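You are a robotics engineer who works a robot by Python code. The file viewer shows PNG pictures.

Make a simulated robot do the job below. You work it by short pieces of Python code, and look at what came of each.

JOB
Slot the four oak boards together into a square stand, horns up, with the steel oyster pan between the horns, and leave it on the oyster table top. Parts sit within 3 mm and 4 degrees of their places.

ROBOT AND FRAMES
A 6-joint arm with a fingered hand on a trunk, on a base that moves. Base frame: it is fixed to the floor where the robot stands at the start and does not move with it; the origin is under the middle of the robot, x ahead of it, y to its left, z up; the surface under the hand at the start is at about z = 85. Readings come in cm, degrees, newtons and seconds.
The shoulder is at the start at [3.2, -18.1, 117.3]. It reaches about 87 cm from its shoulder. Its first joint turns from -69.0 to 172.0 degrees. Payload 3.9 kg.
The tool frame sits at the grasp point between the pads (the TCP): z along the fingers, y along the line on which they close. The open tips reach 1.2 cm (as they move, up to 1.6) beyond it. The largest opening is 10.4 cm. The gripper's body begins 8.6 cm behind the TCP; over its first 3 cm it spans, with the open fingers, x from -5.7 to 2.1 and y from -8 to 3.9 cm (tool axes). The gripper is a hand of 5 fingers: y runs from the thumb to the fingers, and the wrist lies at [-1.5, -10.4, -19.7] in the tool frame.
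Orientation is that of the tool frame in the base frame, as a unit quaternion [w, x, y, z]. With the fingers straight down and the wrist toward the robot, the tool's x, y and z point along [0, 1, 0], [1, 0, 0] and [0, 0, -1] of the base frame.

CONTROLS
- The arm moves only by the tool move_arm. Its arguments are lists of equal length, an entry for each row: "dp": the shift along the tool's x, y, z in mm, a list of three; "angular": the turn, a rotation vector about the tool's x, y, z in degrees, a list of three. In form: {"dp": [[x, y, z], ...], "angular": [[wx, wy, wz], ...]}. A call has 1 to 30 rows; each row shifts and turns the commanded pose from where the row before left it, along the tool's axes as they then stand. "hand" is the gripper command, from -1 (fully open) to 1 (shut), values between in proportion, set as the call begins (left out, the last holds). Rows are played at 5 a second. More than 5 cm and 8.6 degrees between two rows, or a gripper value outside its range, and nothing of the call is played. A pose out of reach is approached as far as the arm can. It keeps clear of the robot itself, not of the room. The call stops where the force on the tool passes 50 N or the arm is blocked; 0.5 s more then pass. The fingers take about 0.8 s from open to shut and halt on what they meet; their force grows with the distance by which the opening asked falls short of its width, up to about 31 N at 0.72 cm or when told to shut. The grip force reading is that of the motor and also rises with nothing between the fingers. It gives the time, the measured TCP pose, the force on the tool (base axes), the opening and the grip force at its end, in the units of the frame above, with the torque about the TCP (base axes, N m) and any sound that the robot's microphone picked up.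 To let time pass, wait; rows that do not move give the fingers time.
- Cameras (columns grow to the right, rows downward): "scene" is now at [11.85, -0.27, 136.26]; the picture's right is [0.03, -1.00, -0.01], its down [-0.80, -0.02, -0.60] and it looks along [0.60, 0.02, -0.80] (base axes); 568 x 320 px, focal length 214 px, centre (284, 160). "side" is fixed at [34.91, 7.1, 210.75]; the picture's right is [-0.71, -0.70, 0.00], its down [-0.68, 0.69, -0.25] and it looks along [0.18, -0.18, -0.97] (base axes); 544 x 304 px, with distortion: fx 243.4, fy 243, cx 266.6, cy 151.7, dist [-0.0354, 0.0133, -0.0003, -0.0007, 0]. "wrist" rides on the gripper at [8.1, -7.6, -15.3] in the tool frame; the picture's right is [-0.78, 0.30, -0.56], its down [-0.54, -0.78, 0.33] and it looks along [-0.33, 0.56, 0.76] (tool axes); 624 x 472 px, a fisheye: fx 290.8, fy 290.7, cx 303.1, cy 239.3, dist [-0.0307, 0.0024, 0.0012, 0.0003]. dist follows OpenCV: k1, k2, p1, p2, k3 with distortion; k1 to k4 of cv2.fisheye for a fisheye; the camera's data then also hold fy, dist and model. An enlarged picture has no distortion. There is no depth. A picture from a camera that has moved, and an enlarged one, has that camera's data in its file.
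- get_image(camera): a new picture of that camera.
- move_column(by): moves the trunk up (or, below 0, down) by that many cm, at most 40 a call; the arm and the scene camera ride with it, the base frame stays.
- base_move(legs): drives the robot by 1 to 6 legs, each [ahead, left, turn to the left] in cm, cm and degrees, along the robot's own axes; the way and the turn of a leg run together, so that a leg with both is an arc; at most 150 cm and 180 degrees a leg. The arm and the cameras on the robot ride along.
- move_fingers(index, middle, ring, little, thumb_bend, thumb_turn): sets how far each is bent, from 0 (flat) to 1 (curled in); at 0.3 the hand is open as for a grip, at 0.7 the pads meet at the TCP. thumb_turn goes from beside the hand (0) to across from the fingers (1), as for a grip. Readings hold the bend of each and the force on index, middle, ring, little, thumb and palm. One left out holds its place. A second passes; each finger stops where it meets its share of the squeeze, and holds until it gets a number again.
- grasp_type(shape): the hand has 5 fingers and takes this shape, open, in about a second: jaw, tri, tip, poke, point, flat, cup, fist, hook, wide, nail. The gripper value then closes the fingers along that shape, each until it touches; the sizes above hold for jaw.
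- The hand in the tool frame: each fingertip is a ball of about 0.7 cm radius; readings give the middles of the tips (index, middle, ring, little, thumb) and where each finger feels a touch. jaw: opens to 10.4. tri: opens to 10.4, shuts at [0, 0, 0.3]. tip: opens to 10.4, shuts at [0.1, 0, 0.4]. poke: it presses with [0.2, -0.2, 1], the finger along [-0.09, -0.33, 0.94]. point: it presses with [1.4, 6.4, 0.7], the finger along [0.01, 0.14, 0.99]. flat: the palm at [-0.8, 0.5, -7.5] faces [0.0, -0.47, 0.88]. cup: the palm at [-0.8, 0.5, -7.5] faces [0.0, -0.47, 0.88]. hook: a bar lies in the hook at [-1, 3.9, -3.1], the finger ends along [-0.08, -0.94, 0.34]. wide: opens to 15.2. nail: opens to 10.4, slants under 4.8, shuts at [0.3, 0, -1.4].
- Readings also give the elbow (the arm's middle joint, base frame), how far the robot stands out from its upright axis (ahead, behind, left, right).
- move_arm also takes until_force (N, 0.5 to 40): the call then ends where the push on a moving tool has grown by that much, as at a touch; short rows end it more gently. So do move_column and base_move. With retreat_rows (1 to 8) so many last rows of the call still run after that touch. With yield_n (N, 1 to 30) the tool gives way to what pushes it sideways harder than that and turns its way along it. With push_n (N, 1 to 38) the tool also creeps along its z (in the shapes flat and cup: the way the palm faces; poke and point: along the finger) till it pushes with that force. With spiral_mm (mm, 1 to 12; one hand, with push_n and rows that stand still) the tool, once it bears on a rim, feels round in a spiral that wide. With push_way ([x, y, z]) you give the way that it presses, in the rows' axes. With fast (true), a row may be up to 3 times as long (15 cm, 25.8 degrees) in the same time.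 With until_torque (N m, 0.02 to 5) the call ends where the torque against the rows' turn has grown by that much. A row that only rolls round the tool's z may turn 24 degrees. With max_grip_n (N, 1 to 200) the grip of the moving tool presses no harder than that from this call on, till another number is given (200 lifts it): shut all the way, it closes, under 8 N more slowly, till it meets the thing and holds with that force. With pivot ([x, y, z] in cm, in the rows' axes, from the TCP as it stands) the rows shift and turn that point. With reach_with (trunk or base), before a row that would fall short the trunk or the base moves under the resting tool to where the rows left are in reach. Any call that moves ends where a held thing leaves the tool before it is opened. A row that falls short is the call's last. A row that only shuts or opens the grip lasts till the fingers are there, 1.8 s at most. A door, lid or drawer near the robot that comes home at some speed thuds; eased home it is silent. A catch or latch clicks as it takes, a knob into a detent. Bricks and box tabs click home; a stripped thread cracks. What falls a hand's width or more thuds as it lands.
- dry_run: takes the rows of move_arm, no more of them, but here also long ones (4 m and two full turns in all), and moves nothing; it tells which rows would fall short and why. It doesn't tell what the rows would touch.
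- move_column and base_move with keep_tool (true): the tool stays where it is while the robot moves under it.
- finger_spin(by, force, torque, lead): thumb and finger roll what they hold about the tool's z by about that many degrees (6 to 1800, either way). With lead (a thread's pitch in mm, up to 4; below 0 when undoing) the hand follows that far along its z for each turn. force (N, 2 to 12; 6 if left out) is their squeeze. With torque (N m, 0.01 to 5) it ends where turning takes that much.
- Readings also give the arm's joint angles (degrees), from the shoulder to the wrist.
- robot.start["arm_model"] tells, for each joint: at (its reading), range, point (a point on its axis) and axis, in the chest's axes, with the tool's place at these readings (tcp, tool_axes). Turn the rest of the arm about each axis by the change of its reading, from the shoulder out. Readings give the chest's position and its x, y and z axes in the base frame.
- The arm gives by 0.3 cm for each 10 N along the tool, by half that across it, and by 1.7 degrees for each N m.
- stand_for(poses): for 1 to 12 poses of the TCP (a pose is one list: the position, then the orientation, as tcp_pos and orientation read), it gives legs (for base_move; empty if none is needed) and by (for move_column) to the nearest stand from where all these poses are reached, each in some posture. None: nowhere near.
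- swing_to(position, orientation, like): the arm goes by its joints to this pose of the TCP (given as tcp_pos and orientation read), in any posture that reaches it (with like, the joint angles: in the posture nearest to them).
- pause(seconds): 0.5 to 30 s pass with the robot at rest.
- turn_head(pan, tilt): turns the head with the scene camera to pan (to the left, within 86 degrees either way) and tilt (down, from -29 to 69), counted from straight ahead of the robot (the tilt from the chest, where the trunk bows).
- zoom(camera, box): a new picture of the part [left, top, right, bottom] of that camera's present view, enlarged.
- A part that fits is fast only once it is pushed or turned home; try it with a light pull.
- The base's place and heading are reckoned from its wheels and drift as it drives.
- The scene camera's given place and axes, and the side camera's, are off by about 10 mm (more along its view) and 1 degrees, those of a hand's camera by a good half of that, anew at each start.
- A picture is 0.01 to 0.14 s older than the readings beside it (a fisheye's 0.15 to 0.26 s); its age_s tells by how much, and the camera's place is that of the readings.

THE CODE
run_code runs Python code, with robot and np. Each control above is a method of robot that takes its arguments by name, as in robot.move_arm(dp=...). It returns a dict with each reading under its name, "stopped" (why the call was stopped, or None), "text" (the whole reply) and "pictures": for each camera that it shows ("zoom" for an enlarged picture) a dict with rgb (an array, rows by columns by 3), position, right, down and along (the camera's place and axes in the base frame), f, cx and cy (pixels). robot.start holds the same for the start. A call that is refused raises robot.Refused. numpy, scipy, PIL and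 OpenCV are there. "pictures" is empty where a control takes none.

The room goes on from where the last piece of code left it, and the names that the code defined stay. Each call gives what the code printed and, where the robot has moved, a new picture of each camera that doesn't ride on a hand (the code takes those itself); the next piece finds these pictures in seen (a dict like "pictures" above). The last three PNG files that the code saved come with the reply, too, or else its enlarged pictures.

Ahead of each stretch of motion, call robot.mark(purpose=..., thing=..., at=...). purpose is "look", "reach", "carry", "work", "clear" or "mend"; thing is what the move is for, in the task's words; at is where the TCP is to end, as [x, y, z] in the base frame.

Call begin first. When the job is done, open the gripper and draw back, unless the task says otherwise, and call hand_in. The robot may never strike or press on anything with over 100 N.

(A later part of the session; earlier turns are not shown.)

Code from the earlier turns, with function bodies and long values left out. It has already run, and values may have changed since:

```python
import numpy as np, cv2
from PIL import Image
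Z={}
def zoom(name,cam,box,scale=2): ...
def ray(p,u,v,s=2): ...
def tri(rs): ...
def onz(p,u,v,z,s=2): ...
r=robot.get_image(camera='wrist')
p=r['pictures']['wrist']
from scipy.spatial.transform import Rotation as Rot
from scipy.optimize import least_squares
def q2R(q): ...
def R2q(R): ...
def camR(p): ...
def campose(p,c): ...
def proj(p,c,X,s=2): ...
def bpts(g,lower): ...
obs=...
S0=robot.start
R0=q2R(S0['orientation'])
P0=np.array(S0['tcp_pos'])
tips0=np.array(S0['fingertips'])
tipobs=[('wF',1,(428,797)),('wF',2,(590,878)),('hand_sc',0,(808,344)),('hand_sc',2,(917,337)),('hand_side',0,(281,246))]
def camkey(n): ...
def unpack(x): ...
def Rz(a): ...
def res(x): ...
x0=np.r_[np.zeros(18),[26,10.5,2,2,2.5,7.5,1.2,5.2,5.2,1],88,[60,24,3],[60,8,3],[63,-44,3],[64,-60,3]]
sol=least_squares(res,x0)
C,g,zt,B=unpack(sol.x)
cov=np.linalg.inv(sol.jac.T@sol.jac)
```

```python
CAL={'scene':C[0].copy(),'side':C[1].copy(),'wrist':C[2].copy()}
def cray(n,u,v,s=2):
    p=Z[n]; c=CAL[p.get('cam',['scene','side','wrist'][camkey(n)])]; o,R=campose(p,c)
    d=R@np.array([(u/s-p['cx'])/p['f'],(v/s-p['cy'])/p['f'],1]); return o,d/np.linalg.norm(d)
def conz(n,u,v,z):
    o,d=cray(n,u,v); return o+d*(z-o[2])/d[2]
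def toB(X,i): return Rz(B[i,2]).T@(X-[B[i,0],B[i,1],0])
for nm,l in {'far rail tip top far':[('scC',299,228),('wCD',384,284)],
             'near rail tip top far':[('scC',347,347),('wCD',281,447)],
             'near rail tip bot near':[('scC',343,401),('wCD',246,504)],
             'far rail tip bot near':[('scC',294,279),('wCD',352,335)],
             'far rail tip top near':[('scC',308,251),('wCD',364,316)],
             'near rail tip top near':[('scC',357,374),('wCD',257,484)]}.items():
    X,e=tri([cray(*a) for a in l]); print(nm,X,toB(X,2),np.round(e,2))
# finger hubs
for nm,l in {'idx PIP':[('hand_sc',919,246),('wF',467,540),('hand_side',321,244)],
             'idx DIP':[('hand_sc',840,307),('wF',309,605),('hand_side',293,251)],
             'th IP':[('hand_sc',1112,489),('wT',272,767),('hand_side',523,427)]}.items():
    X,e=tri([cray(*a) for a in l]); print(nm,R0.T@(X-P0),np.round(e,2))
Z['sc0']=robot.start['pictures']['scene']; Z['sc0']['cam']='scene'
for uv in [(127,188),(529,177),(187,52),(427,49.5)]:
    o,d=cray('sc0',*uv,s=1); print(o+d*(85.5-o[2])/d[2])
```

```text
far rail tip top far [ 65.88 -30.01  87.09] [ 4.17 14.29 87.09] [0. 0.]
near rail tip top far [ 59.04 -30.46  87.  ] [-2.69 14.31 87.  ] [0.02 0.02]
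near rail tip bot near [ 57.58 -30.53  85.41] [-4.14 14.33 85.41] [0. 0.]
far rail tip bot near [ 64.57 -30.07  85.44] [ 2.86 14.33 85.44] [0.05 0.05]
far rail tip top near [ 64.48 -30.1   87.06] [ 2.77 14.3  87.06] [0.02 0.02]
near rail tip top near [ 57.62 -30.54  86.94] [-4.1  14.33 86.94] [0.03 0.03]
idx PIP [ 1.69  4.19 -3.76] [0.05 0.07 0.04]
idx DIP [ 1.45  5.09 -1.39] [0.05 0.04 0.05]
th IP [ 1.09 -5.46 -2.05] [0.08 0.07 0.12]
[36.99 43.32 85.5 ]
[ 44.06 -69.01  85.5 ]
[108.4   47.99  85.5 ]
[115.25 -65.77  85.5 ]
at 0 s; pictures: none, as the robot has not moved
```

```python
AM=robot.start['arm_model']
JP=np.array(AM['point']);JA=np.array(AM['axis']);J0=np.array(AM['at']);JR=np.array(AM['range'])
TCP0=np.array(AM['tcp']);TA0=np.array(AM['tool_axes']).T
def fk(q,full=False):
    R=np.eye(3);t=np.zeros(3);pts=[]
    for i in range(7):
        pts.append(R@JP[i]+t)
        if i==2: continue
        a=JA[i]/np.linalg.norm(JA[i]);Ri=Rot.from_rotvec(a*np.radians(q[i]-J0[i])).as_matrix()
        t=t+R@(JP[i]-Ri@JP[i]);R=R@Ri
    return (R@TCP0+t,R@TA0,np.array(pts)) if full else (R@TCP0+t,R@TA0)
def chest(S): return np.array(S['chest position']),np.array(S['chest axes']).T
idx=[0,1,3,4,5,6]
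def ik(P,R,ch,q0):
    cp,cR=ch;Pl=cR.T@(P-cp);Rl=cR.T@R
    def f(x):
        q=np.zeros(7);q[idx]=x;p,r=fk(q)
        return np.r_[p-Pl,20*Rot.from_matrix(r@Rl.T).as_rotvec()]
    s=least_squares(f,np.clip(np.array(q0)[idx],JR[idx,0]+.01,JR[idx,1]-.01),bounds=(JR[idx,0],JR[idx,1]),max_nfev=60)
    q=np.zeros(7);q[idx]=s.x
    return q,np.linalg.norm(s.fun),(fk(q,True)[2]@cR.T+cp)
def Rpick(psi,th):
    u=Rz(psi)[:,0];v=Rz(psi)[:,1];w=np.array([0,0,1.]);c,s=np.cos(np.radians(th)),np.sin(np.radians(th))
    return np.stack([-u,v*s-w*c,-v*c-w*s],1)
def bw(i,u,v,z): return Rz(B[i,2])@np.array([u,v,0])+[B[i,0],B[i,1],z]
ch=chest(S0)
def test(ch,label=''):
    print(label)
    for nm,P,R in [('C',bw(2,0,10,87.5),Rpick(3.85,30)),('D',bw(3,0,10,87.5),Rpick(3.85,30)),('A',bw(0,0,10,87.5),Rpick(3.85,30)),('B',bw(1,0,10,87.5),Rpick(3.85,30)),
      ('lowR',np.array([57,-20.5,95.5]),Rpick(3.85,90)),('lowL',np.array([57,-5.5,95.5]),Rpick(3.85,90)),('lowRup',np.array([57,-20.5,103]),Rpick(3.85,90)),
      ('upF',np.array([64.5,-13,107]),Rpick(3.85-90,90)),('upN',np.array([49.5,-13,107]),Rpick(3.85-90,90)),('upN0',np.array([49.5,-13,95.5]),Rpick(3.85-90,90))]:
        q,e,pts=ik(P,R,ch,[40,40,0,90,60,-70,-30]); print(nm,q.round(0),round(e,2),'elbow',pts[3].round(0),'wrist',pts[5].round(0))
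test(ch,'here')
test((ch[0]+[5,38,0],ch[1]),'left 38')
# pan
rim=[conz('sideP',*uv,90) for uv in [(314,335),(753,315),(545,113),(530,523)]]
print(np.array(rim))
```

```text
here
C [ 62.  -1.   0.  42. -24. -98. -97.] 0.0 elbow [ 33. -17. 102.] wrist [ 63. -23. 106.]
D [  79.   13.    0.    7.  -19.  -74. -103.] 0.69 elbow [ 35. -26. 111.] wrist [ 63. -38. 106.]
A [ 85. -23.   0.   6.  37. -78. -72.] 30.05 elbow [ 34.  -5. 115.] wrist [ 63.   2. 106.]
B [ 86. -23.   0.   6.  17. -85. -68.] 19.74 elbow [ 34.  -5. 116.] wrist [ 64.   1. 109.]
lowR [  53.   16.    0.   83.   64. -115.  -64.] 3.95 elbow [ 29. -27.  98.] wrist [ 56. -33. 113.]
lowL [  59.   -7.    0.   74.   41. -115.  -63.] 3.33 elbow [ 32. -14. 100.] wrist [ 60. -17. 113.]
lowRup [  57.   20.    0.   89.   74. -115.  -55.] 5.62 elbow [ 30. -30. 101.] wrist [ 55. -35. 119.]
upF [  67.  -13.    0.   80.  -10. -105.   -0.] 0.0 elbow [ 33. -11. 105.] wrist [ 54. -15. 127.]
upN [  49.  -23.    0.  117.  -24. -115.  -13.] 3.87 elbow [27. -5. 97.] wrist [ 39. -16. 124.]
upN0 [  36.  -23.    0.  118.  -21. -110.  -13.] 0.43 elbow [21. -5. 93.] wrist [ 39. -16. 115.]
left 38
C [  75.   33.    0.   10.   -9.  -62. -123.] 4.37 elbow [ 35.   2. 111.] wrist [ 57. -19. 106.]
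D [  70.   42.    0.   12.    1.  -46. -135.] 13.36 elbow [ 32.  -2. 110.] wrist [ 50. -27. 105.]
A [ 82. -23.   0.   2. -13. -98. -65.] 8.04 elbow [ 39.  33. 113.] wrist [ 68.  39. 106.]
B [  45.  -20.    0.   70.  -41. -111.  -96.] 0.0 elbow [31. 31. 95.] wrist [ 59.  30. 106.]
lowR [  85.   41.    0.   19.   36. -114. -123.] 5.13 elbow [ 33.  -2. 116.] wrist [ 54. -26. 116.]
lowL [  50.   44.    0.   75.   80. -115.  -81.] 4.13 elbow [ 27.  -3. 103.] wrist [ 54. -16. 114.]
lowRup [  99.   40.    0.   10.   27. -115. -123.] 5.51 elbow [ 33.  -1. 122.] wrist [ 53. -26. 123.]
upF [ 70.  37.   0.  67.  35. -99. -17.] 0.0 elbow [ 33.  -0. 109.] wrist [ 54. -15. 127.]
upN [ 22.  90.   0. 103.  89. -73.   9.] 1.43 elbow [ 11. -13. 118.] wrist [ 41. -15. 128.]
upN0 [  3.  89.   0. 103.  84. -57.  10.] 2.48 elbow [ 11. -13. 116.] wrist [ 43. -16. 116.]
[[ 91.54   0.23  90.  ]
 [ 73.92 -19.2   90.  ]
 [ 92.48 -19.32  90.  ]
 [ 73.81  -1.04  90.  ]]
at 0 s; pictures: none, as the robot has not moved
```

```python
zoom('scP','scene',[270,52,362,112])
zoom('wP','wrist',[105,30,240,140])
```

```text
scP (320, 568, 3) {'f': 1139.4, 'cx': 113.3, 'cy': 576.0}
wP (624, 624, 3) {'f': 704.0, 'cx': 786.5, 'cy': 855.5}
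at 0 s; pictures: scP.png, wP.png
```

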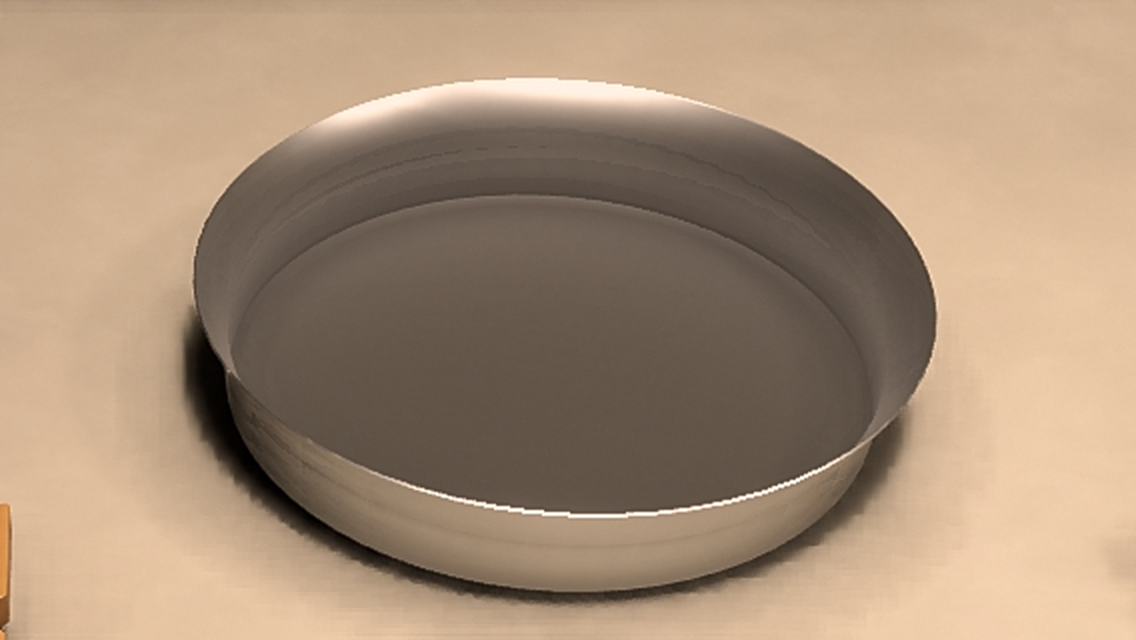

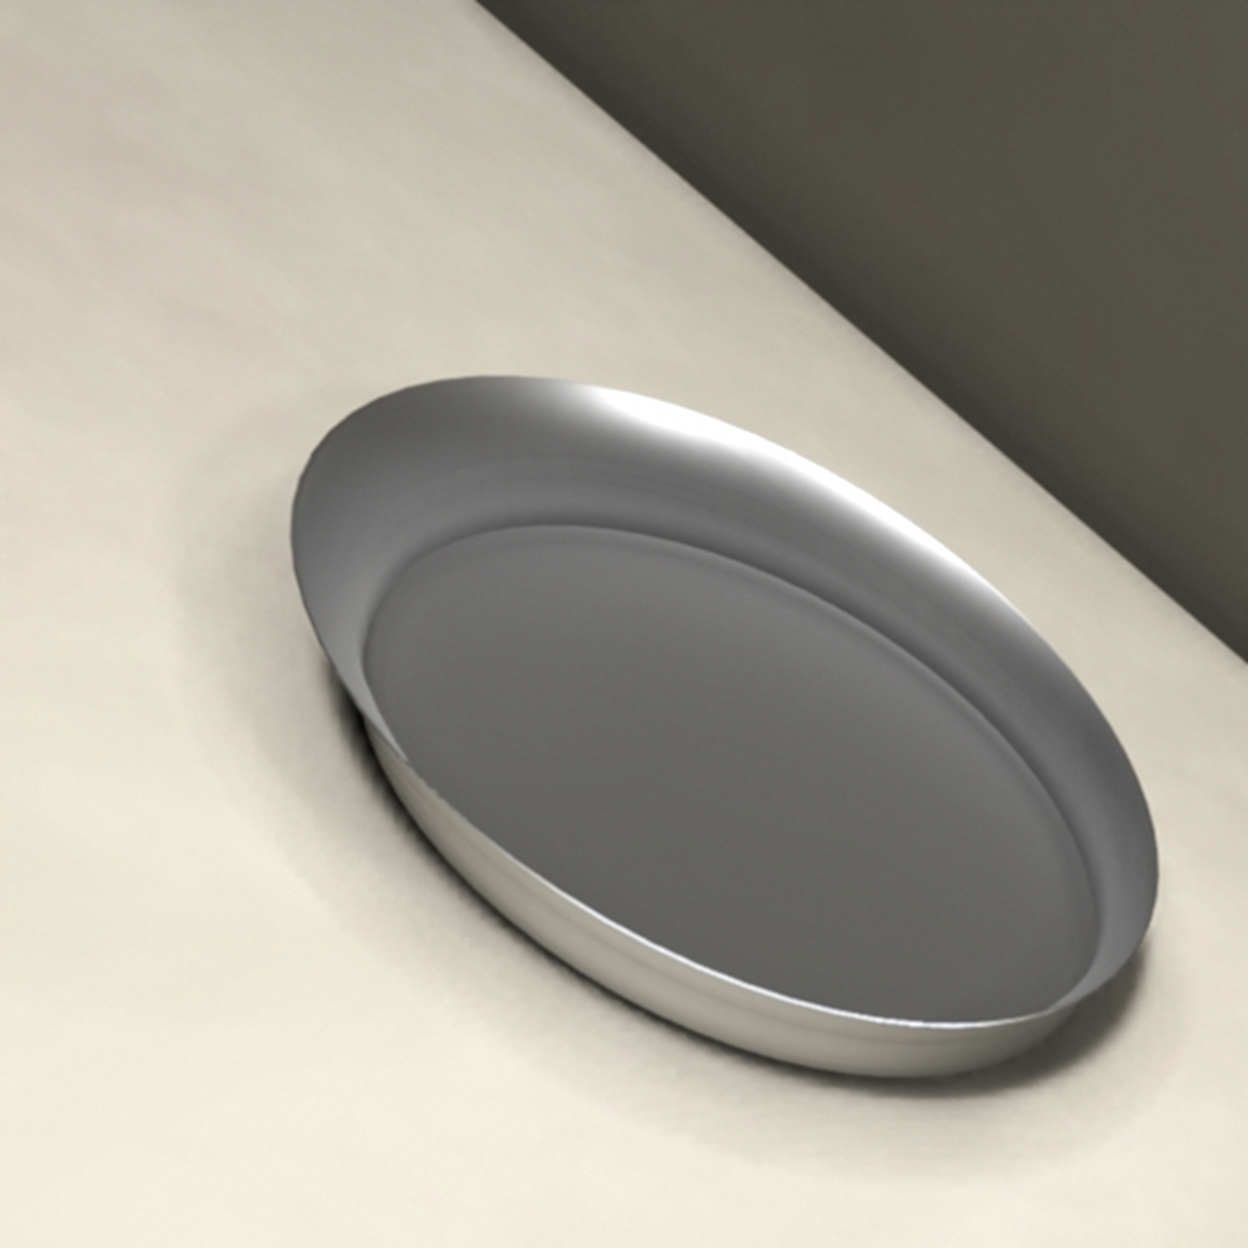

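```python
def circ_fit(obs,x0,fixz=None):
    def f(x):
        z=x[2] if fixz is None else fixz
        return np.array([np.linalg.norm(conz(n,*uv,z)[:2]-x[:2])-x[3] for n,uv in obs])
    s=least_squares(f,x0); return s.x,s.fun
rimo=[('scP',p) for p in [(194,280),(936,315),(535,78),(600,517),(230,370),(868,443),(300,131),(800,142)]]+[('sideP',p) for p in [(314,335),(753,315),(545,113),(530,523)]]+[('wP',p) for p in [(291,530),(500,376),(1159,870),(940,1026),(405,760),(1000,598)]]
print(*circ_fit(rimo,[83,-10,90,13]))
flo=[('scP',p) for p in [(525,194),(232,355),(873,410),(330,239),(760,259)]]+[('sideP',p) for p in [(355,345),(733,325),(550,161),(540,513)]]+[('wP',p) for p in [(550,525),(364,665),(1100,925)]]
print(*circ_fit(flo,[83,-10,86,11]))
print(*circ_fit([('scP',p) for p in [(590,591),(400,562),(780,546)]]+[('wP',p) for p in [(900,1077),(600,986)]],[83,-10,86,11],85.5))
for dz in (9,17): test((ch[0]+[0,0,dz],ch[1]),'up %d'%dz)
poses=[list(bw(2,0,10,87.5))+R2q(Rpick(3.85,30)),[57,-20.5,95.5]+R2q(Rpick(3.85,90)),[57,-20.5,100]+R2q(Rpick(3.85,90))]
print(robot.stand_for(poses=poses)['text'])
```

```text
[83.29 -9.97 89.84 13.09] [ 0.   -0.03  0.05  0.06 -0.05  0.08 -0.04 -0.02  0.06  0.05  0.09 -0.11  0.07  0.12 -0.02 -0.05 -0.08 -0.17]
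[83.45 -9.99 85.75 11.72] [-0.01  0.06  0.13 -0.11 -0.25 -0.07 -0.    0.04 -0.36  0.23  0.21  0.12]
[83.38 -9.92 84.12 11.81] [-0.1   0.01  0.05 -0.04  0.07]
up 9
C [ 62.  -1.   0.  25. -24. -82. -90.] 0.0 elbow [ 33. -18. 111.] wrist [ 63. -23. 106.]
D [  71.   13.    0.    7.  -18.  -64. -100.] 2.17 elbow [ 34. -26. 116.] wrist [ 61. -38. 107.]
A [ 76. -23.   0.   6.  34. -68. -79.] 30.02 elbow [ 33.  -5. 119.] wrist [ 61.   2. 106.]
B [ 77. -23.   0.   6.  13. -74. -72.] 19.67 elbow [ 33.  -5. 120.] wrist [ 62.   1. 109.]
lowR [  53.   10.    0.   70.   50. -115.  -77.] 0.86 elbow [ 29. -24. 107.] wrist [ 59. -31. 115.]
lowL [  52.   -9.    0.   72.   34. -114.  -71.] 0.0 elbow [ 29. -13. 106.] wrist [ 59. -16. 115.]
lowRup [  53.   15.    0.   81.   61. -115.  -66.] 3.54 elbow [ 29. -27. 107.] wrist [ 57. -33. 121.]
upF [ 55. -13.   0.  83. -11. -97.  -1.] 0.0 elbow [ 30. -11. 108.] wrist [ 54. -15. 127.]
upN [  40.  -23.    0.  118.  -22. -114.  -13.] 0.42 elbow [ 23.  -5. 103.] wrist [ 39. -16. 127.]
upN0 [ 23. -23.   0. 115. -19. -95. -12.] 0.06 elbow [16. -5. 98.] wrist [ 39. -15. 115.]
up 17
C [ 64.  -1.   0.   6. -26. -63. -83.] 1.44 elbow [ 33. -18. 120.] wrist [ 61. -23. 107.]
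D [ 63.  13.   0.   8. -17. -54. -98.] 4.27 elbow [ 32. -25. 120.] wrist [ 58. -38. 108.]
A [ 68. -23.   0.   6.  33. -58. -87.] 30.03 elbow [ 32.  -5. 123.] wrist [ 57.   2. 107.]
B [ 69. -23.   0.   6.   9. -64. -75.] 19.66 elbow [ 32.  -5. 124.] wrist [ 59.   1. 110.]
lowR [  51.    9.    0.   60.   45. -108.  -87.] 0.0 elbow [ 29. -23. 114.] wrist [ 59. -31. 115.]
lowL [  49.   -8.    0.   63.   32. -104.  -79.] 0.0 elbow [ 28. -13. 113.] wrist [ 59. -16. 115.]
lowRup [  53.   10.    0.   70.   50. -115.  -78.] 0.65 elbow [ 29. -24. 115.] wrist [ 59. -31. 122.]
upF [ 47. -13.   0.  81. -11. -87.  -1.] 0.0 elbow [ 27. -11. 112.] wrist [ 54. -15. 127.]
upN [  28.  -23.    0.  117.  -20. -101.  -13.] 0.28 elbow [ 18.  -5. 107.] wrist [ 39. -16. 127.]
upN0 [ 15. -20.   0. 109. -16. -81. -10.] 0.0 elbow [ 12.  -7. 104.] wrist [ 39. -15. 115.]
legs: [[7.5, 0.0, 0.0], [0.0, 0.0, 15.0]]
by: 0.0
at 0 s; pictures: scene, side
```

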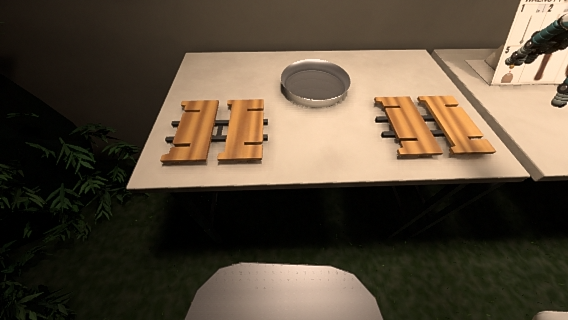

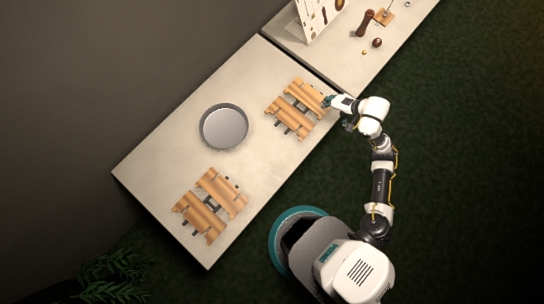

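```python
import time
def chest_at(x,y,h,dz):
    c,Rc=chest(S0); c=c-[0.02,-0.11,0]; Rr=Rz(h-0.3)
    return Rr@c+[x,y,dz],Rr@Rc
# fast IK: damped Newton
def jac(q):
    R=np.eye(3);t=np.zeros(3);ax=[];pt=[]
    for i in idx:
        a=JA[i]/np.linalg.norm(JA[i]);ax.append(R@a);pt.append(R@JP[i]+t)
        th=np.radians(q[i]-J0[i]);K=np.array([[0,-a[2],a[1]],[a[2],0,-a[0]],[-a[1],a[0],0]])
        Ri=np.eye(3)+np.sin(th)*K+(1-np.cos(th))*K@K
        t=t+R@(JP[i]-Ri@JP[i]);R=R@Ri
    p=R@TCP0+t;ax=np.array(ax);pt=np.array(pt)
    return p,R@TA0,np.vstack([np.cross(ax,p-pt).T,20*ax.T]),pt
def ikf(P,R,ch,q0=[55,5,0,60,10,-85,-60]):
    cp,cR=ch;Pl=cR.T@(P-cp);Rl=cR.T@R;q=np.array(q0,float)
    for it in range(40):
        p,r,J,pt=jac(q);e=np.r_[Pl-p,20*Rot.from_matrix(Rl@r.T).as_rotvec()]
        if np.linalg.norm(e)<.02:break
        d=J.T@np.linalg.solve(J@J.T+2*np.eye(6),e);d*=min(1,.5/np.abs(d).max());q[idx]+=np.degrees(d);q[3]=max(q[3],8)
    m=np.minimum(q-JR[:,0],JR[:,1]-q);m[3]-=18
    return q,(m[idx].min() if np.linalg.norm(e)<.1 else -20-np.linalg.norm(e)),pt@cR.T+cp
def picks(i): return [(bw(i,0,10.2,87.6),Rpick(3.85,30)),(bw(i,0,8,94),Rpick(3.85,35)),(bw(i,0,6,99),Rpick(3.85,65))]
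t0=time.time();out={}
for nm,ps in [('C',picks(2)),('D',picks(3)),('A',picks(0)),('B',picks(1))]:
    l=[]
    for y in (-20,-10,0,10,20,30,40,50):
        for h in (-20,0,20,40):
            for dz in (8,16):
                x=9-0.063*y
                m=min(ikf(P,R,chest_at(x,y,h,dz))[1] for P,R in ps); out[nm,y,h,dz]=m
    print(nm)
    for dz in (8,16):
        for h in (-20,0,20,40): print(dz,h,[int(out[nm,y,h,dz]) for y in (-20,-10,0,10,20,30,40,50)])
print(time.time()-t0)
```

```text
C
8 -20 [-17, -8, 1, -23, -29, -43, -57, -45]
8 0 [-17, -16, -11, -2, -23, -29, -37, -45]
8 20 [-13, -12, -5, 8, 2, -29, -40, -50]
8 40 [-29, -36, -42, -49, -54, -25, -31, -43]
16 -20 [-20, -5, 0, -28, -40, -51, -39, -46]
16 0 [-7, -6, -1, 8, -24, -31, -39, -47]
16 20 [-4, 0, 5, 16, -20, -32, -41, -53]
16 40 [-28, -34, -32, -36, -31, -28, -39, -58]
D
8 -20 [-2, -20, -25, -38, -51, -42, -50, -57]
8 0 [-14, -7, -20, -27, -34, -42, -50, -59]
8 20 [-9, 2, 6, -26, -36, -46, -56, -67]
8 40 [-40, -46, -53, -27, -28, -39, -55, -68]
16 -20 [0, -25, -36, -47, -58, -44, -51, -59]
16 0 [-3, 3, -22, -28, -35, -44, -53, -62]
16 20 [2, 12, 14, -28, -37, -48, -59, -71]
16 40 [-36, -33, -32, -23, -34, -47, -64, -75]
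A
8 -20 [-75, -63, -58, -54, -48, -36, -25, -16]
8 0 [-63, -59, -52, -47, -36, -18, -15, -18]
8 20 [-42, -45, -45, -36, -11, -20, -22, -12]
8 40 [-43, -41, -33, -12, -20, -18, -22, -30]
16 -20 [-56, -65, -56, -62, -55, -44, -31, -13]
16 0 [-70, -65, -61, -55, -44, -26, -7, -7]
16 20 [-61, -63, -54, -44, -25, -8, -10, -2]
16 40 [-56, -49, -41, -26, -8, -6, -20, -29]
B
8 -20 [-49, -55, -51, -42, -27, -20, -11, -1]
8 0 [-57, -50, -42, -21, -13, -17, -17, -13]
8 20 [-47, -41, -24, -16, -22, -17, -13, -8]
8 40 [-37, -25, -18, -18, -21, -27, -34, -42]
16 -20 [-59, -64, -58, -49, -37, -23, -7, 1]
16 0 [-62, -58, -50, -35, -11, -6, -7, -3]
16 20 [-56, -49, -35, -5, -10, -7, 0, 3]
16 40 [-45, -34, -6, -7, -8, -25, -32, -39]
15.58126163482666
at 0 s; pictures: none, as the robot has not moved
```

```python
seeds=[[55,5,0,60,10,-85,-60],[10,100,0,90,90,-70,0],[-30,130,0,60,120,-70,0],[55,5,0,60,-170,85,120]]
for nm,i,st in [('C',2,(8,0,15,17)),('C',2,(8,5,25,17)),('D',3,(8,0,20,17)),('A',0,(7,45,20,17)),('B',1,(7,35,20,17))]:
    print(nm,st)
    for P,R in picks(i):
        for s in seeds[:3]:
            q,m,pt=ikf(P,R,chest_at(*st),s)
            if m>-20: print('  ',q.round(0),round(m),pt[2].round(0),pt[4].round(0))
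        print()
```

```text
C (8, 0, 15, 17)
   [ 26.  15.   0.  71.  -9. -95. -86.] 20 [ 32. -21. 105.] [ 63. -22. 107.]
   [-78. 158.   0.  86. 101. -26. -25.] -12 [ 49. -21. 135.] [ 63. -22. 107.]
   [-78. 158.   0.  86. 101. -26. -25.] -12 [ 49. -21. 135.] [ 63. -22. 107.]

   [  27.   23.    0.   82.    3. -106.  -87.] 9 [ 33. -25. 107.] [ 63. -26. 114.]
   [-65. 150.   0.  94. 104. -28. -36.] -3 [ 47. -26. 141.] [ 63. -26. 114.]
   [-65. 150.   0.  94. 104. -28. -36.] -3 [ 47. -26. 141.] [ 63. -26. 114.]

   [  28.   47.    0.   84.   57. -108.  -80.] 7 [ 33. -37. 114.] [ 64. -40. 121.]
   [  28.   47.    0.   84.   57. -108.  -80.] 7 [ 33. -37. 114.] [ 64. -40. 121.]
   [ -56.  138.    0.   76.  167.  -43. -107.] -3 [ 43. -32. 144.] [ 64. -40. 121.]

C (8, 5, 25, 17)
   [ 11.  36.   0.  80.  13. -94. -75.] 21 [ 32. -25. 108.] [ 63. -22. 107.]
   [ 11.  36.   0.  80.  13. -94. -75.] 21 [ 32. -25. 108.] [ 63. -22. 107.]
   [-75. 134.   0.  90.  82. -28. -20.] -9 [ 49. -22. 135.] [ 63. -22. 107.]

   [  6.  51.   0.  91.  34. -98. -70.] 17 [ 32. -32. 113.] [ 63. -26. 114.]
   [  6.  51.   0.  91.  34. -98. -70.] 17 [ 32. -32. 113.] [ 63. -26. 114.]
   [-56. 119.   0.  97.  84. -39. -36.] 10 [ 45. -30. 139.] [ 63. -26. 114.]


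D (8, 0, 20, 17)
   [ 21.  39.   0.  61.  14. -83. -89.] 32 [ 33. -32. 110.] [ 64. -38. 107.]
   [-83. 136.   0.  71. 111. -23. -53.] -17 [ 47. -29. 132.] [ 64. -38. 107.]
   [-83. 136.   0.  71. 111. -23. -53.] -17 [ 47. -29. 132.] [ 64. -38. 107.]

   [ 19.  49.   0.  70.  29. -91. -89.] 24 [ 33. -37. 114.] [ 64. -42. 114.]
   [-67. 127.   0.  76. 112. -31. -66.] -1 [ 45. -34. 137.] [ 64. -42. 114.]
   [-67. 127.   0.  76. 112. -31. -66.] -1 [ 45. -34. 138.] [ 64. -42. 114.]

   [  42.   58.    0.   43.   54. -100. -111.] 15 [ 39. -38. 122.] [ 65. -55. 121.]
   [  42.   58.    0.   43.   54. -100. -111.] 15 [ 39. -38. 122.] [ 65. -55. 121.]

A (7, 45, 20, 17)
   [  26.  -10.    0.   72.  -31. -101.  -74.] 13 [ 28.  39. 105.] [ 58.  46. 107.]

   [  27.   -6.    0.   87.  -25. -113.  -81.] 2 [ 29.  37. 105.] [ 58.  42. 114.]

   [  25.   20.    0.  109.   37. -122.  -58.] -7 [ 33.  23. 106.] [ 59.  29. 121.]
   [  25.   20.    0.  109.   37. -122.  -58.] -7 [ 33.  23. 106.] [ 59.  29. 121.]

B (7, 35, 20, 17)
   [  25.   -2.    0.   76.  -24. -102.  -77.] 13 [ 29.  25. 104.] [ 59.  30. 107.]

   [  26.    3.    0.   89.  -16. -114.  -81.] 1 [ 30.  22. 104.] [ 59.  26. 114.]

   [  22.   34.    0.  108.   50. -115.  -57.] 0 [ 32.   5. 109.] [ 60.  13. 121.]
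   [  22.   34.    0.  108.   50. -115.  -57.] 0 [ 32.   5. 109.] [ 60.  13. 121.]
   [-50. 151.   0. 101. 169. -24. -88.] -5 [ 45.  12. 149.] [ 60.  13. 121.]
at 0 s; pictures: none, as the robot has not moved
```

```python
def picks(i): return [(bw(i,0,10.2,87.6),Rpick(3.85,30)),(bw(i,0,8,94),Rpick(3.85,35)),(bw(i,0,7,97),Rpick(3.85-15,55))]
SC=np.array([56.5,-13,0])
def build(phi,kind,k):
    # phi: direction of tool y
    R=Rpick(phi-90,90); n=R[:,1]
    zs=(95.4,99) if kind=='low' else (95.4,108)
    return [(SC+k*7.44*n+[0,0,z],R) for z in zs]
def marg(ps,st):
    c=chest_at(*st); return min(ikf(P,R,c)[1] for P,R in ps)
grid=[(x,y,h,17) for x in (-6,0,6) for y in (-10,0,10,20,30,40,50,60) for h in (-15,0,15,30)]
T={}
for nm,ps in [('A',picks(0)),('B',picks(1)),('C',picks(2)),('D',picks(3))]+[((phi,kind),build(phi,kind,1)+build(phi,kind,-1)) for phi in (93.85,48.85,3.85,-41.15) for kind in ('low','up')]:
    T[nm]=np.array([marg(ps,s) for s in grid]); o=np.argsort(-T[nm])[:6]
    print(nm,[(grid[j][:3],int(T[nm][j])) for j in o])
```

```text
A [((-6, 60, 30), 12), ((0, 60, 0), 10), ((-6, 50, 30), 6), ((0, 60, 30), 5), ((-6, 40, 30), 5), ((-6, 60, 15), 5)]
B [((-6, 50, 30), 16), ((0, 60, 30), 14), ((-6, 60, 30), 14), ((0, 60, 15), 14), ((6, 60, 15), 12), ((0, 50, 30), 11)]
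C [((0, 10, 30), 23), ((6, 20, 30), 21), ((0, 0, 30), 16), ((6, 0, 30), 15), ((0, 0, 15), 15), ((6, 10, 15), 14)]
D [((6, -10, 30), 24), ((0, -10, 30), 21), ((6, -10, 0), 13), ((6, -10, 15), 11), ((6, 0, 15), 9), ((6, 0, 30), 8)]
(93.85, 'low') [((0, 10, 30), 26), ((0, 20, 30), 23), ((0, 0, 30), 22), ((-6, 0, 30), 18), ((-6, 10, 30), 18), ((-6, -10, 30), 15)]
(93.85, 'up') [((-6, 10, 30), 14), ((-6, 0, 30), 11), ((6, 20, 15), 11), ((6, 10, 15), 8), ((-6, -10, 30), 6), ((0, -10, 30), 5)]
(48.85, 'low') [((0, 30, 15), 37), ((-6, 20, 15), 32), ((-6, 10, 15), 29), ((6, 40, 15), 26), ((0, 30, 0), 25), ((0, 20, 0), 25)]
(48.85, 'up') [((-6, 20, 15), 23), ((-6, 10, 15), 20), ((0, 30, 0), 17), ((6, 30, 0), 16), ((-6, 0, 15), 16), ((0, 20, 0), 14)]
(3.85, 'low') [((-6, 20, 0), 24), ((-6, 10, 0), 23), ((0, 30, 0), 22), ((6, 30, -15), 21), ((0, 20, -15), 17), ((-6, 20, 15), 14)]
(3.85, 'up') [((-6, 20, 0), 19), ((0, 30, 0), 15), ((6, 30, -15), 15), ((-6, 10, 0), 13), ((0, 20, -15), 12), ((-6, 0, 15), 6)]
(-41.15, 'low') [((-6, 30, 15), 24), ((0, 30, 0), 23), ((-6, 20, 0), 20), ((0, 20, 0), 19), ((-6, 20, 15), 19), ((-6, 10, 15), 19)]
(-41.15, 'up') [((-6, 30, 15), 16), ((-6, 20, 0), 15), ((6, 40, -15), 14), ((6, 30, -15), 13), ((0, 30, 0), 10), ((0, 20, 0), 10)]
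at 0 s; pictures: none, as the robot has not moved
```

```python
from scipy.ndimage import map_coordinates, gaussian_filter
from matplotlib.path import Path as MPath
```

```text
Traceback (most recent call last):
  File "code15", line 3, in <module>
    from matplotlib.path import Path as MPath
ModuleNotFoundError: No module named 'matplotlib'
at 0 s; pictures: none, as the robot has not moved
```

```python
from scipy.ndimage import map_coordinates, gaussian_filter
G=dict(L=25.8,H=10.95,hh=1.75,h1=1.94,h0=2.5,s=7.44,w=1.19,d=5.45,t=1.09,c=0.25)
def poly(lower,G):
    L,H,hh,h1,h0,s,w,d,c=[G[k] for k in 'L H hh h1 h0 s w d c'.split()]
    def slot(x,y0,sg,dr): return [(x-dr*(w/2+c),y0),(x-dr*w/2,y0+sg*c),(x-dr*w/2,d),(x+dr*w/2,d),(x+dr*w/2,y0+sg*c),(x+dr*(w/2+c),y0)]
    P=[(-L/2,0)]
    if not lower: P+=slot(-s,0,1,1)+slot(s,0,1,1)
    P+=[(L/2,0),(L/2,H+hh),(L/2-h1,H+hh),(L/2-h0,H)]
    if lower: P+=slot(s,H,-1,-1)+slot(-s,H,-1,-1)
    P+=[(-L/2+h0,H),(-L/2+h1,H+hh),(-L/2,H+hh)]
    return np.array(P)
def inpoly(P,X):
    x,y=X[:,0:1],X[:,1:2];a=P;b=np.roll(P,-1,0)
    with np.errstate(all='ignore'):
        c=((a[:,1]>y)!=(b[:,1]>y))&(x<(b[:,0]-a[:,0])*(y-a[:,1])/(b[:,1]-a[:,1])+a[:,0])
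    return c.sum(1)%2==1
# board pose: (R,t); columns u (length), v (up to horns), w (normal); t = middle of bottom edge, mid-thickness
def samples(lower,G,step=0.5):
    P=poly(lower,G);P0_=poly(lower,G0);out=[]
    for i in range(len(P)):
        l=np.linalg.norm(P0_[(i+1)%len(P)]-P0_[i])
        if l<.8: continue
        a,b=P[i],P[(i+1)%len(P)];n=max(2,int(l/step));dd=(b-a)/np.linalg.norm(b-a)
        for f in np.linspace(.25/l,1-.25/l,n):
            for sg in (1,-1): out.append([*(a+f*(b-a)),sg*G['t']/2,dd[0],dd[1],0,dd[1],-dd[0],0,sg])
    P1=P
    for i in range(len(P)):
        a,b,c_=P0_[i-1],P0_[i],P0_[(i+1)%len(P)]
        if min(np.linalg.norm(b-a),np.linalg.norm(c_-b))<.8: continue
        for f in (-.25,0,.25): out.append([*P[i],f*G['t'],0,0,1,0,0,0,0])
    return np.array(out)
G0=dict(G)
def visible(Xw,o,boards,G):
    vis=np.ones(len(Xw),bool)
    for lower,R,t in boards:
        P=poly(lower,G);X=(Xw-t)@R;oo=(o-t)@R;D=oo-X;D/=np.linalg.norm(D,axis=1)[:,None]
        for w in np.array([-.45,0,.45])*G['t']:
            with np.errstate(all='ignore'): lam=(w-X[:,2])/D[:,2]
            ok=(lam>.03)&(lam<60);Q=X+np.nan_to_num(lam)[:,None]*D
            vis&=~(ok&inpoly(P,Q[:,:2]))
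    return vis
def imgf(p):
    if 'f32' not in p: p['f32']=gaussian_filter(np.sqrt(p['rgb'].astype(np.float32))*16,(0.7,0.7,0))
    return p['f32']
def match(p,c,boards,bi,G,k,thr=2.0,mask=None):
    lower,R,t=boards[bi];S=samples(lower,G);X=S[:,:3]@R.T+t;o,_=campose(p,c)
    vis=visible(X,o,boards,G);uv=proj(p,c,X,1);uv2=proj(p,c,X+.1*S[:,3:6]@R.T,1)
    d=uv2-uv;d/=np.linalg.norm(d,axis=1)[:,None]+1e-9;n=np.stack([-d[:,1],d[:,0]],1)
    h,w=p['rgb'].shape[:2];vis&=(uv[:,0]>3)&(uv[:,0]<w-3)&(uv[:,1]>3)&(uv[:,1]<h-3)&((X-o)@camR(p)[:,2]>2)
    if p.get('mask') is not None:
        vis&=~p['mask'][np.clip(uv[:,1].astype(int),0,h-1),np.clip(uv[:,0].astype(int),0,w-1)]
    I=imgf(p);ii=np.where(vis)[0];ss=np.arange(-k-1,k+1.01,.25)
    if len(ii)==0: return ii,np.zeros((0,2)),np.zeros((0,2))
    prof=0
    for e in (-1.5,0,1.5):
        Q=uv[ii,None]+ss[None,:,None]*n[ii,None]+e*d[ii,None]-.5
        prof=prof+np.stack([map_coordinates(I[...,ch],[Q[...,1],Q[...,0]],order=1,mode='nearest') for ch in range(3)],-1)/3
    gr=np.linalg.norm(prof[:,4:]-prof[:,:-4],axis=2);s2=ss[2:-2]
    pk=np.zeros_like(gr,bool);pk[:,1:-1]=(gr[:,1:-1]>=gr[:,:-2])&(gr[:,1:-1]>gr[:,2:])&(gr[:,1:-1]>thr*2)
    sc=np.where(pk,np.sqrt(gr)*np.exp(-.5*(s2/(.6*k))**2),0);j=sc.argmax(1);ok=sc.max(1)>0
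    off=np.zeros(len(ii))
    for m in np.where(ok)[0]:
        a=max(0,j[m]-4);b=j[m]+5;ww=np.clip(gr[m,a:b]-.6*gr[m,j[m]],0,None);off[m]=(ww*s2[a:b]).sum()/ww.sum()
    return ii[ok],(uv[ii]+off[:,None]*n[ii])[ok],n[ii][ok]
def efit(pics,model,x0,prior=None,ks=(6,4,2.5,2),which=None,verbose=True):
    # model(x,name)->(cam correction, boards, G)
    x=np.array(x0,float)
    for k in ks:
        M=[]
        for nme in pics:
            c,bs,Gx=model(x,nme)
            for bi in (which if which is not None else range(len(bs))):
                ii,q,n=match(Z[nme],c,bs,bi,Gx,k)
                if len(ii): M.append((nme,bi,ii,q,n))
        cache={}
        def f(x):
            r=[];mm={}
            for nme,bi,ii,q,n in M:
                if nme not in mm: mm[nme]=model(x,nme)
                c,bs,Gx=mm[nme];lower,R,t=bs[bi];key=(lower,tuple(Gx.values()))
                if key not in cache: cache[key]=samples(lower,Gx)
                e=((proj(Z[nme],c,cache[key][ii,:3]@R.T+t,1)-q)*n).sum(1)
                sc=max(.5,k/4);r.append(np.sign(e)*np.sqrt(np.log1p((e/sc)**2))*sc/1.5)
            if prior: r.append(prior(x))
            return np.concatenate(r)
        s=least_squares(f,x,max_nfev=12,diff_step=None);x=s.x
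    if verbose:
        o=0;txt=[]
        for nme,bi,ii,q,n in M: txt.append('%s/%d:%d,%.2f'%(nme,bi,len(ii),np.sqrt(np.mean(s.fun[o:o+len(ii)]**2))*1.5));o+=len(ii)
        print(' '.join(txt))
    efit.sd=np.sqrt(np.diag(np.linalg.pinv(s.jac.T@s.jac)))
    return x
def overlay(nme,c,boards,G,fn=None,extra=None,sc=2):
    p=Z[nme];im=np.array(Image.fromarray(p['rgb']).resize((p['rgb'].shape[1]*sc,p['rgb'].shape[0]*sc),Image.LANCZOS));o,_=campose(p,c)
    for lower,R,t in boards:
        S=samples(lower,G,.3);X=S[:,:3]@R.T+t;X=X[visible(X,o,boards,G)&((X-o)@camR(p)[:,2]>2)]
        for u,v in proj(p,c,X,sc):
            if abs(u)<5000 and abs(v)<5000: cv2.circle(im,(int((u-.5)*8),int((v-.5)*8)),8,(0,0,255),-1,cv2.LINE_AA,3)
    if extra is not None:
        for u,v in proj(p,c,extra,sc): cv2.circle(im,(int(u),int(v)),2,(255,0,0),-1)
    Image.fromarray(im).save(fn or nme+'_o.png')
for n in Z: Z[n].setdefault('cam',['scene','side','wrist'][camkey(n)])
CI={'scene':0,'side':1,'wrist':2}
keys=list(G0)[:9]
def flat(i,b,z,G): return (i in(0,2),Rz(b[2]),np.array([b[0],b[1],z-G['t']/2]))
def model0(x,nme):
    Cc=x[:18].reshape(3,6);Gx=dict(G0);Gx.update(zip(keys,x[18:27]));Bx=x[28:40].reshape(4,3)
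    return Cc[CI[Z[nme]['cam']]],[flat(i,Bx[i],x[27],Gx) for i in range(4)],Gx
def prior0(x):
    Cc=x[:18].reshape(3,6)
    r=[((proj(Z[n],Cc[camkey(n)],P0+R0@tips0[i])-uv)/(8 if n=='wF' else 5)).ravel() for n,i,uv in tipobs]
    return np.concatenate(r+[(Cc/np.array([[.6,.6,1,.6,.6,.6],[.6,.6,1,.6,.6,.6],[.35,.35,.5,.35,.35,.35]])).ravel()])
t0=time.time()
x=efit(['scA','scB','scC','wCD','sideL','sideR'],model0,np.r_[C.ravel(),[G0[k] for k in keys],zt,B.ravel()],prior0,ks=(2.5,2))
print(x[:18].reshape(3,6),dict(zip(keys,x[18:27].round(3))),x[27],x[28:].reshape(4,3),efit.sd,time.time()-t0)
overlay('wCD',*model0(x,'wCD'));overlay('scB',*model0(x,'scB'))
```

```text
scA/0:296,0.18 scA/1:194,0.21 scB/0:261,0.18 scB/1:299,0.28 scC/2:300,0.22 scC/3:257,0.19 wCD/2:302,0.30 wCD/3:287,0.28 sideL/0:302,0.38 sideL/1:257,0.33 sideR/2:304,0.36 sideR/3:296,0.36
[[-0.49  0.47 -1.66 -0.95  0.52 -0.47]
 [ 0.22 -0.2   1.45  0.26 -0.04 -0.2 ]
 [-0.19  0.23 -0.27  0.    0.26  0.17]] {'L': np.float64(25.886), 'H': np.float64(10.951), 'hh': np.float64(1.775), 'h1': np.float64(1.978), 'h0': np.float64(2.489), 's': np.float64(7.472), 'w': np.float64(1.257), 'd': np.float64(5.472), 't': np.float64(1.14)} 88.22556791866302 [[ 58.22  23.93   3.8 ]
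 [ 59.28   8.03   3.78]
 [ 62.79 -44.67   3.83]
 [ 63.85 -60.58   3.82]] [0.32 0.21 0.3  0.07 0.14 0.19 0.37 0.33 0.69 0.15 0.17 0.24 0.08 0.09 0.2  0.16 0.14 0.19 0.19 0.08 0.02 0.03 0.04 0.05 0.02 0.04 0.01 0.27 0.33
 0.45 0.24 0.28 0.34 0.24 0.2  0.15 0.24 0.22 0.22 0.25] 7.042137145996094
at 0 s; pictures: wCD_o.png, scB_o.png
```

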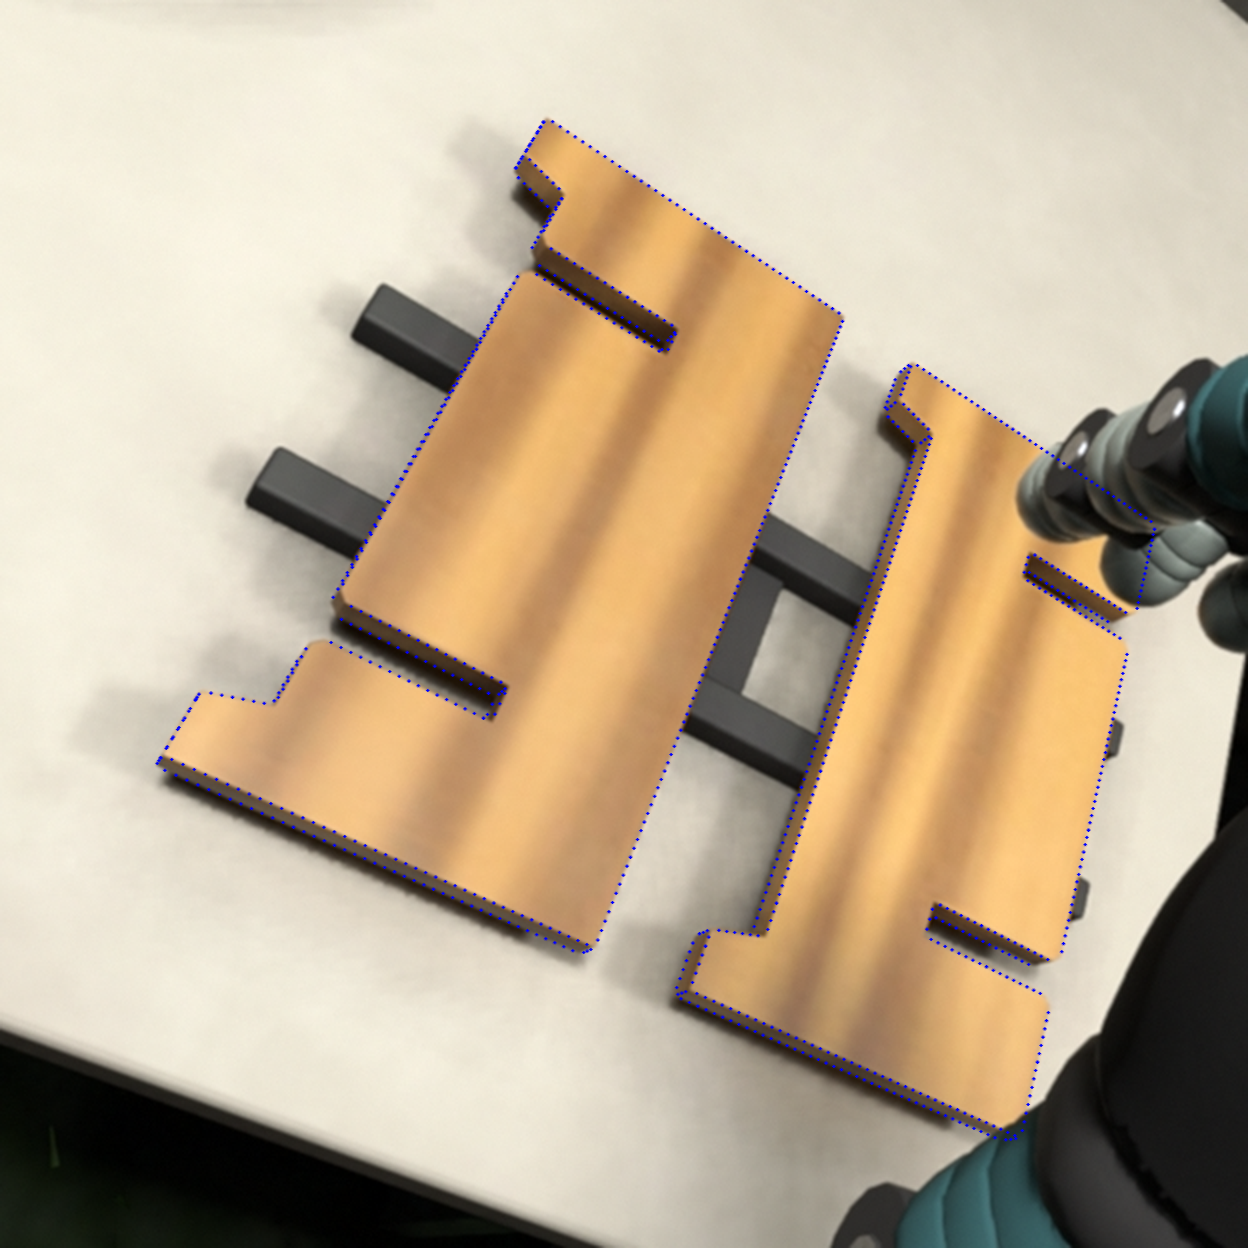

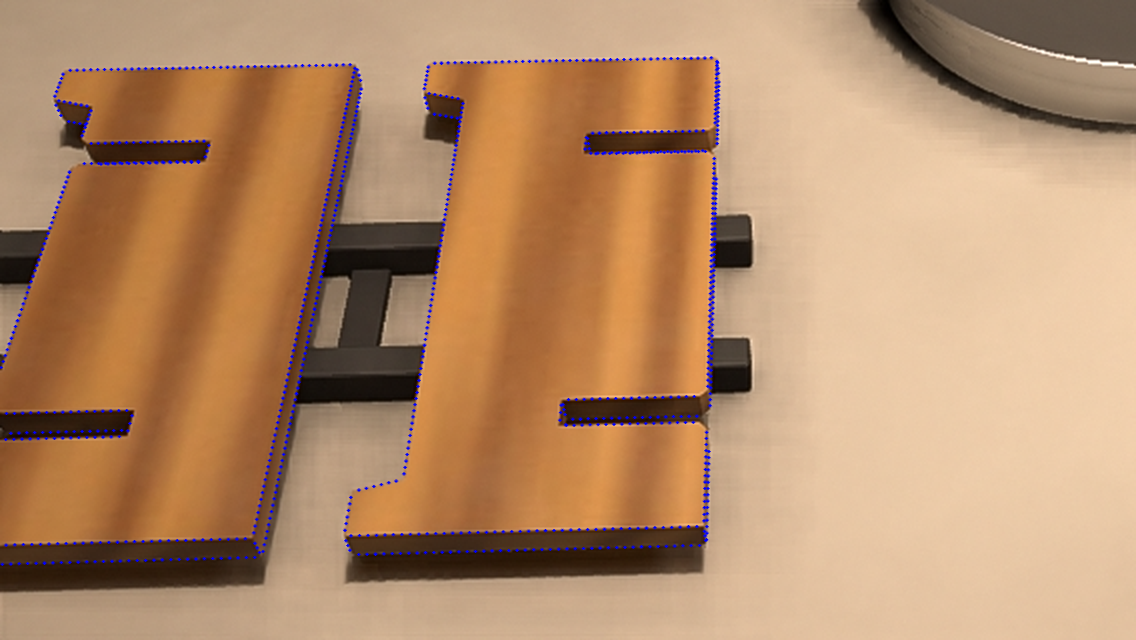

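```python
G=dict(L=26.0,H=11.0,hh=1.8,h1=2.0,h0=2.5,s=7.5,w=1.26,d=5.5,t=1.145,c=0.25)
def prior1(x): return np.r_[prior0(x),(x[18]-26)/.03]
x=efit(['scA','scB','scC','wCD','sideL','sideR'],model0,x,prior1,ks=(2,))
print(x[:18].reshape(3,6),x[18:27],x[27],x[28:40].reshape(4,3))
C=x[:18].reshape(3,6);zt=x[27];B=x[28:40].reshape(4,3).copy();X00=x.copy()
CAL={'scene':C[0].copy(),'side':C[1].copy(),'wrist':C[2].copy()}
def onu(n,uv,i,u):
    o,d=cray(n,*uv);o=toB(o,i);d=Rz(B[i,2]).T@d;return o+d*(u-o[0])/d[0]
print(onu('wCD',(783,583),3,2.8),onu('scB',(352,270),1,2.8),onu('scB',(390,270),1,2.8),onu('scB',(390,276),1,2.8))
for nm,l in {'far rail tip top far':[('scC',299,228),('wCD',384,284)],'near rail tip bot near':[('scC',343,401),('wCD',246,504)],'far rail tip bot near':[('scC',294,279),('wCD',352,335)]}.items():
    X,e=tri([cray(*a) for a in l]); print(nm,toB(X,2))
zoom('xb','scene',[208,115,232,142])
```

```text
scA/0:296,0.18 scA/1:194,0.21 scB/0:261,0.18 scB/1:299,0.28 scC/2:300,0.23 scC/3:257,0.19 wCD/2:302,0.29 wCD/3:289,0.28 sideL/0:302,0.38 sideL/1:257,0.33 sideR/2:304,0.36 sideR/3:294,0.36
[[-0.63  0.56 -1.78 -0.93  0.51 -0.48]
 [ 0.17 -0.12  1.08  0.28 -0.06 -0.2 ]
 [-0.2   0.24 -0.32  0.01  0.28  0.17]] [26.   10.99  1.78  1.99  2.5   7.5   1.26  5.49  1.14] 88.0941285506393 [[ 58.28  24.16   3.82]
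 [ 59.34   8.2    3.8 ]
 [ 62.87 -44.7    3.83]
 [ 63.94 -60.68   3.82]]
[ 2.8  13.68 85.48] [ 2.8  15.35 85.56] [ 2.8  13.77 85.51] [ 2.8  13.85 85.16]
far rail tip top far [ 4.21 14.38 86.86]
near rail tip bot near [-4.15 14.41 85.16]
far rail tip bot near [ 2.89 14.41 85.19]
xb (320, 568, 3) {'f': 2532.1, 'cx': 1042.5, 'cy': 533.3}
at 0 s; pictures: xb.png
```

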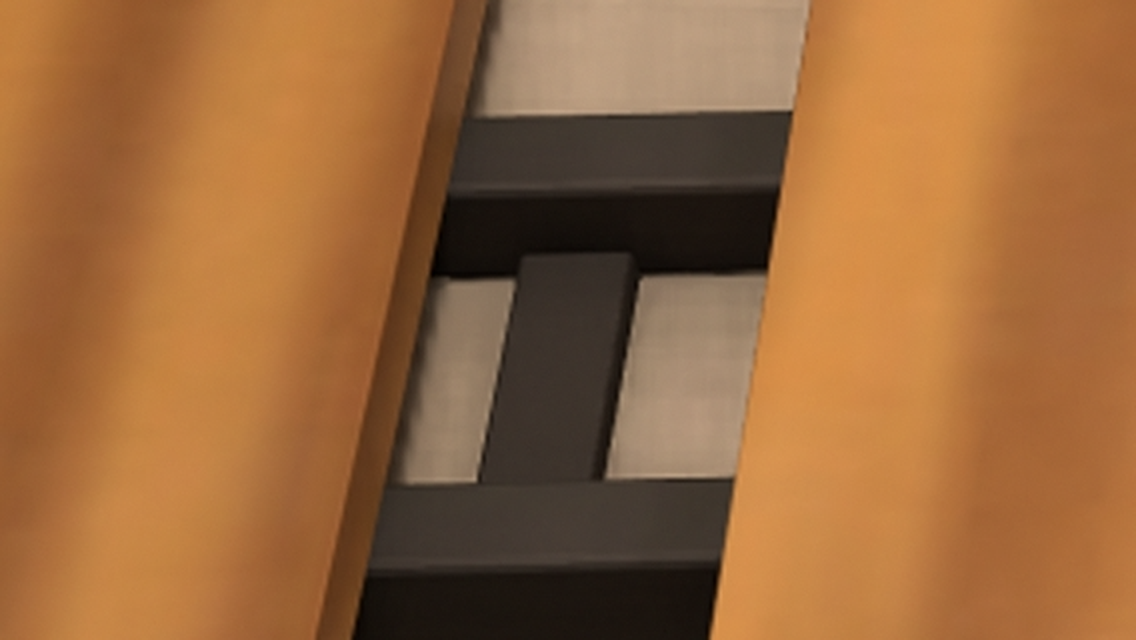

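```python
def leg_to(S,x,y,h):
    x0,y0,h0=S['robot x, y, heading'];dh=h-h0;d=Rz(h0+dh/2).T@np.array([x-x0,y-y0,0])/np.sinc(np.radians(dh/2)/np.pi)
    return [float(d[0]),float(d[1]),float(dh)]
def show(S,*more):
    print({k:S.get(k) for k in ('stopped','t','tcp_pos','orientation','ft_force','torque','finger_gap','grasp_force','joint angles')+more})
robot.mark(purpose='reach',thing='first lower oak board',at=[float(v) for v in bw(2,0,10.2,87.5)])
S=robot.move_column(by=17); show(S,'chest position','chest axes','trunk travel left (down, up)')
S=robot.base_move(legs=[leg_to(S,1,9,30)]); show(S,'robot x, y, heading','chest position','chest axes','stands out')
S=robot.turn_head(pan=-55,tilt=50); print(S['text'])
```

```text
{'stopped': None, 't': 2.6, 'tcp_pos': [43.03, -42.06, 135.05], 'orientation': [0.018, 0.705, 0.709, 0.019], 'ft_force': [-0.5, 0.4, 0.0], 'torque': [-0.04, -0.01, -0.01], 'finger_gap': 10.34, 'grasp_force': 0.0, 'joint angles': [53.4, 57.6, 0.0, 115.6, 65.7, -115.7, 23.5], 'chest position': [-2.8, -0.61, 134.7], 'chest axes': [[1.0, 0.0, -0.0009], [0.0, 1.0, 0.004], [0.0009, -0.004, 1.0]], 'trunk travel left (down, up)': [-45.0, 0.8]}
{'stopped': None, 't': 4.9, 'tcp_pos': [59.38, -5.55, 135.04], 'orientation': [0.012, 0.498, 0.867, 0.024], 'ft_force': [0.3, 0.1, -0.4], 'torque': [0.0, 0.01, 0.02], 'finger_gap': 10.36, 'grasp_force': 0.1, 'joint angles': [53.7, 57.3, 0.0, 115.5, 65.7, -116.0, 23.6], 'robot x, y, heading': [0.91, 9.12, 29.9], 'chest position': [-1.18, 7.3, 134.53], 'chest axes': [[0.866, 0.5, -0.0015], [-0.5, 0.866, 0.0031], [0.0028, -0.002, 1.0]], 'stands out': [50.5, 32.2, 29.6, 54.2]}
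t: 6.6
tcp_pos: [59.23, -5.48, 135.08]
orientation: [0.012, 0.498, 0.867, 0.023]
ft_force: [-0.5, 0.9, -0.9]
torque: [-0.01, -0.01, -0.01]
finger_gap: 10.36
grasp_force: 0.0
shape: jaw
bend: [0.3, 0.3, 0.3, 0.3, 0.3, 0.97]
finger forces: [0.0, 0.0, 0.0, 0.0, 0.1, 0.1]
fingertips: [[0.64, 5.77, 0.31], [-1.12, 5.83, 0.39], [-2.81, 5.86, -0.01], [-4.31, 5.74, -1.89], [0.03, -5.93, 0.17]]
joint angles: [53.7, 57.4, 0.0, 115.6, 65.7, -116.0, 23.6]
elbow: [38.86, -22.27, 126.68]
trunk travel left (down, up): [-45.0, 0.8]
robot x, y, heading: [0.9, 9.11, 29.9]
stands out: [50.5, 32.2, 29.6, 54.3]
chest position: [-1.23, 7.2, 134.59]
chest axes: [[0.8661, 0.4998, -0.001], [-0.4998, 0.8661, 0.0038], [0.0028, -0.0028, 1.0]]
head pan, tilt: [-55.1, 50.1]
at 7 s; pictures: scene, side
```

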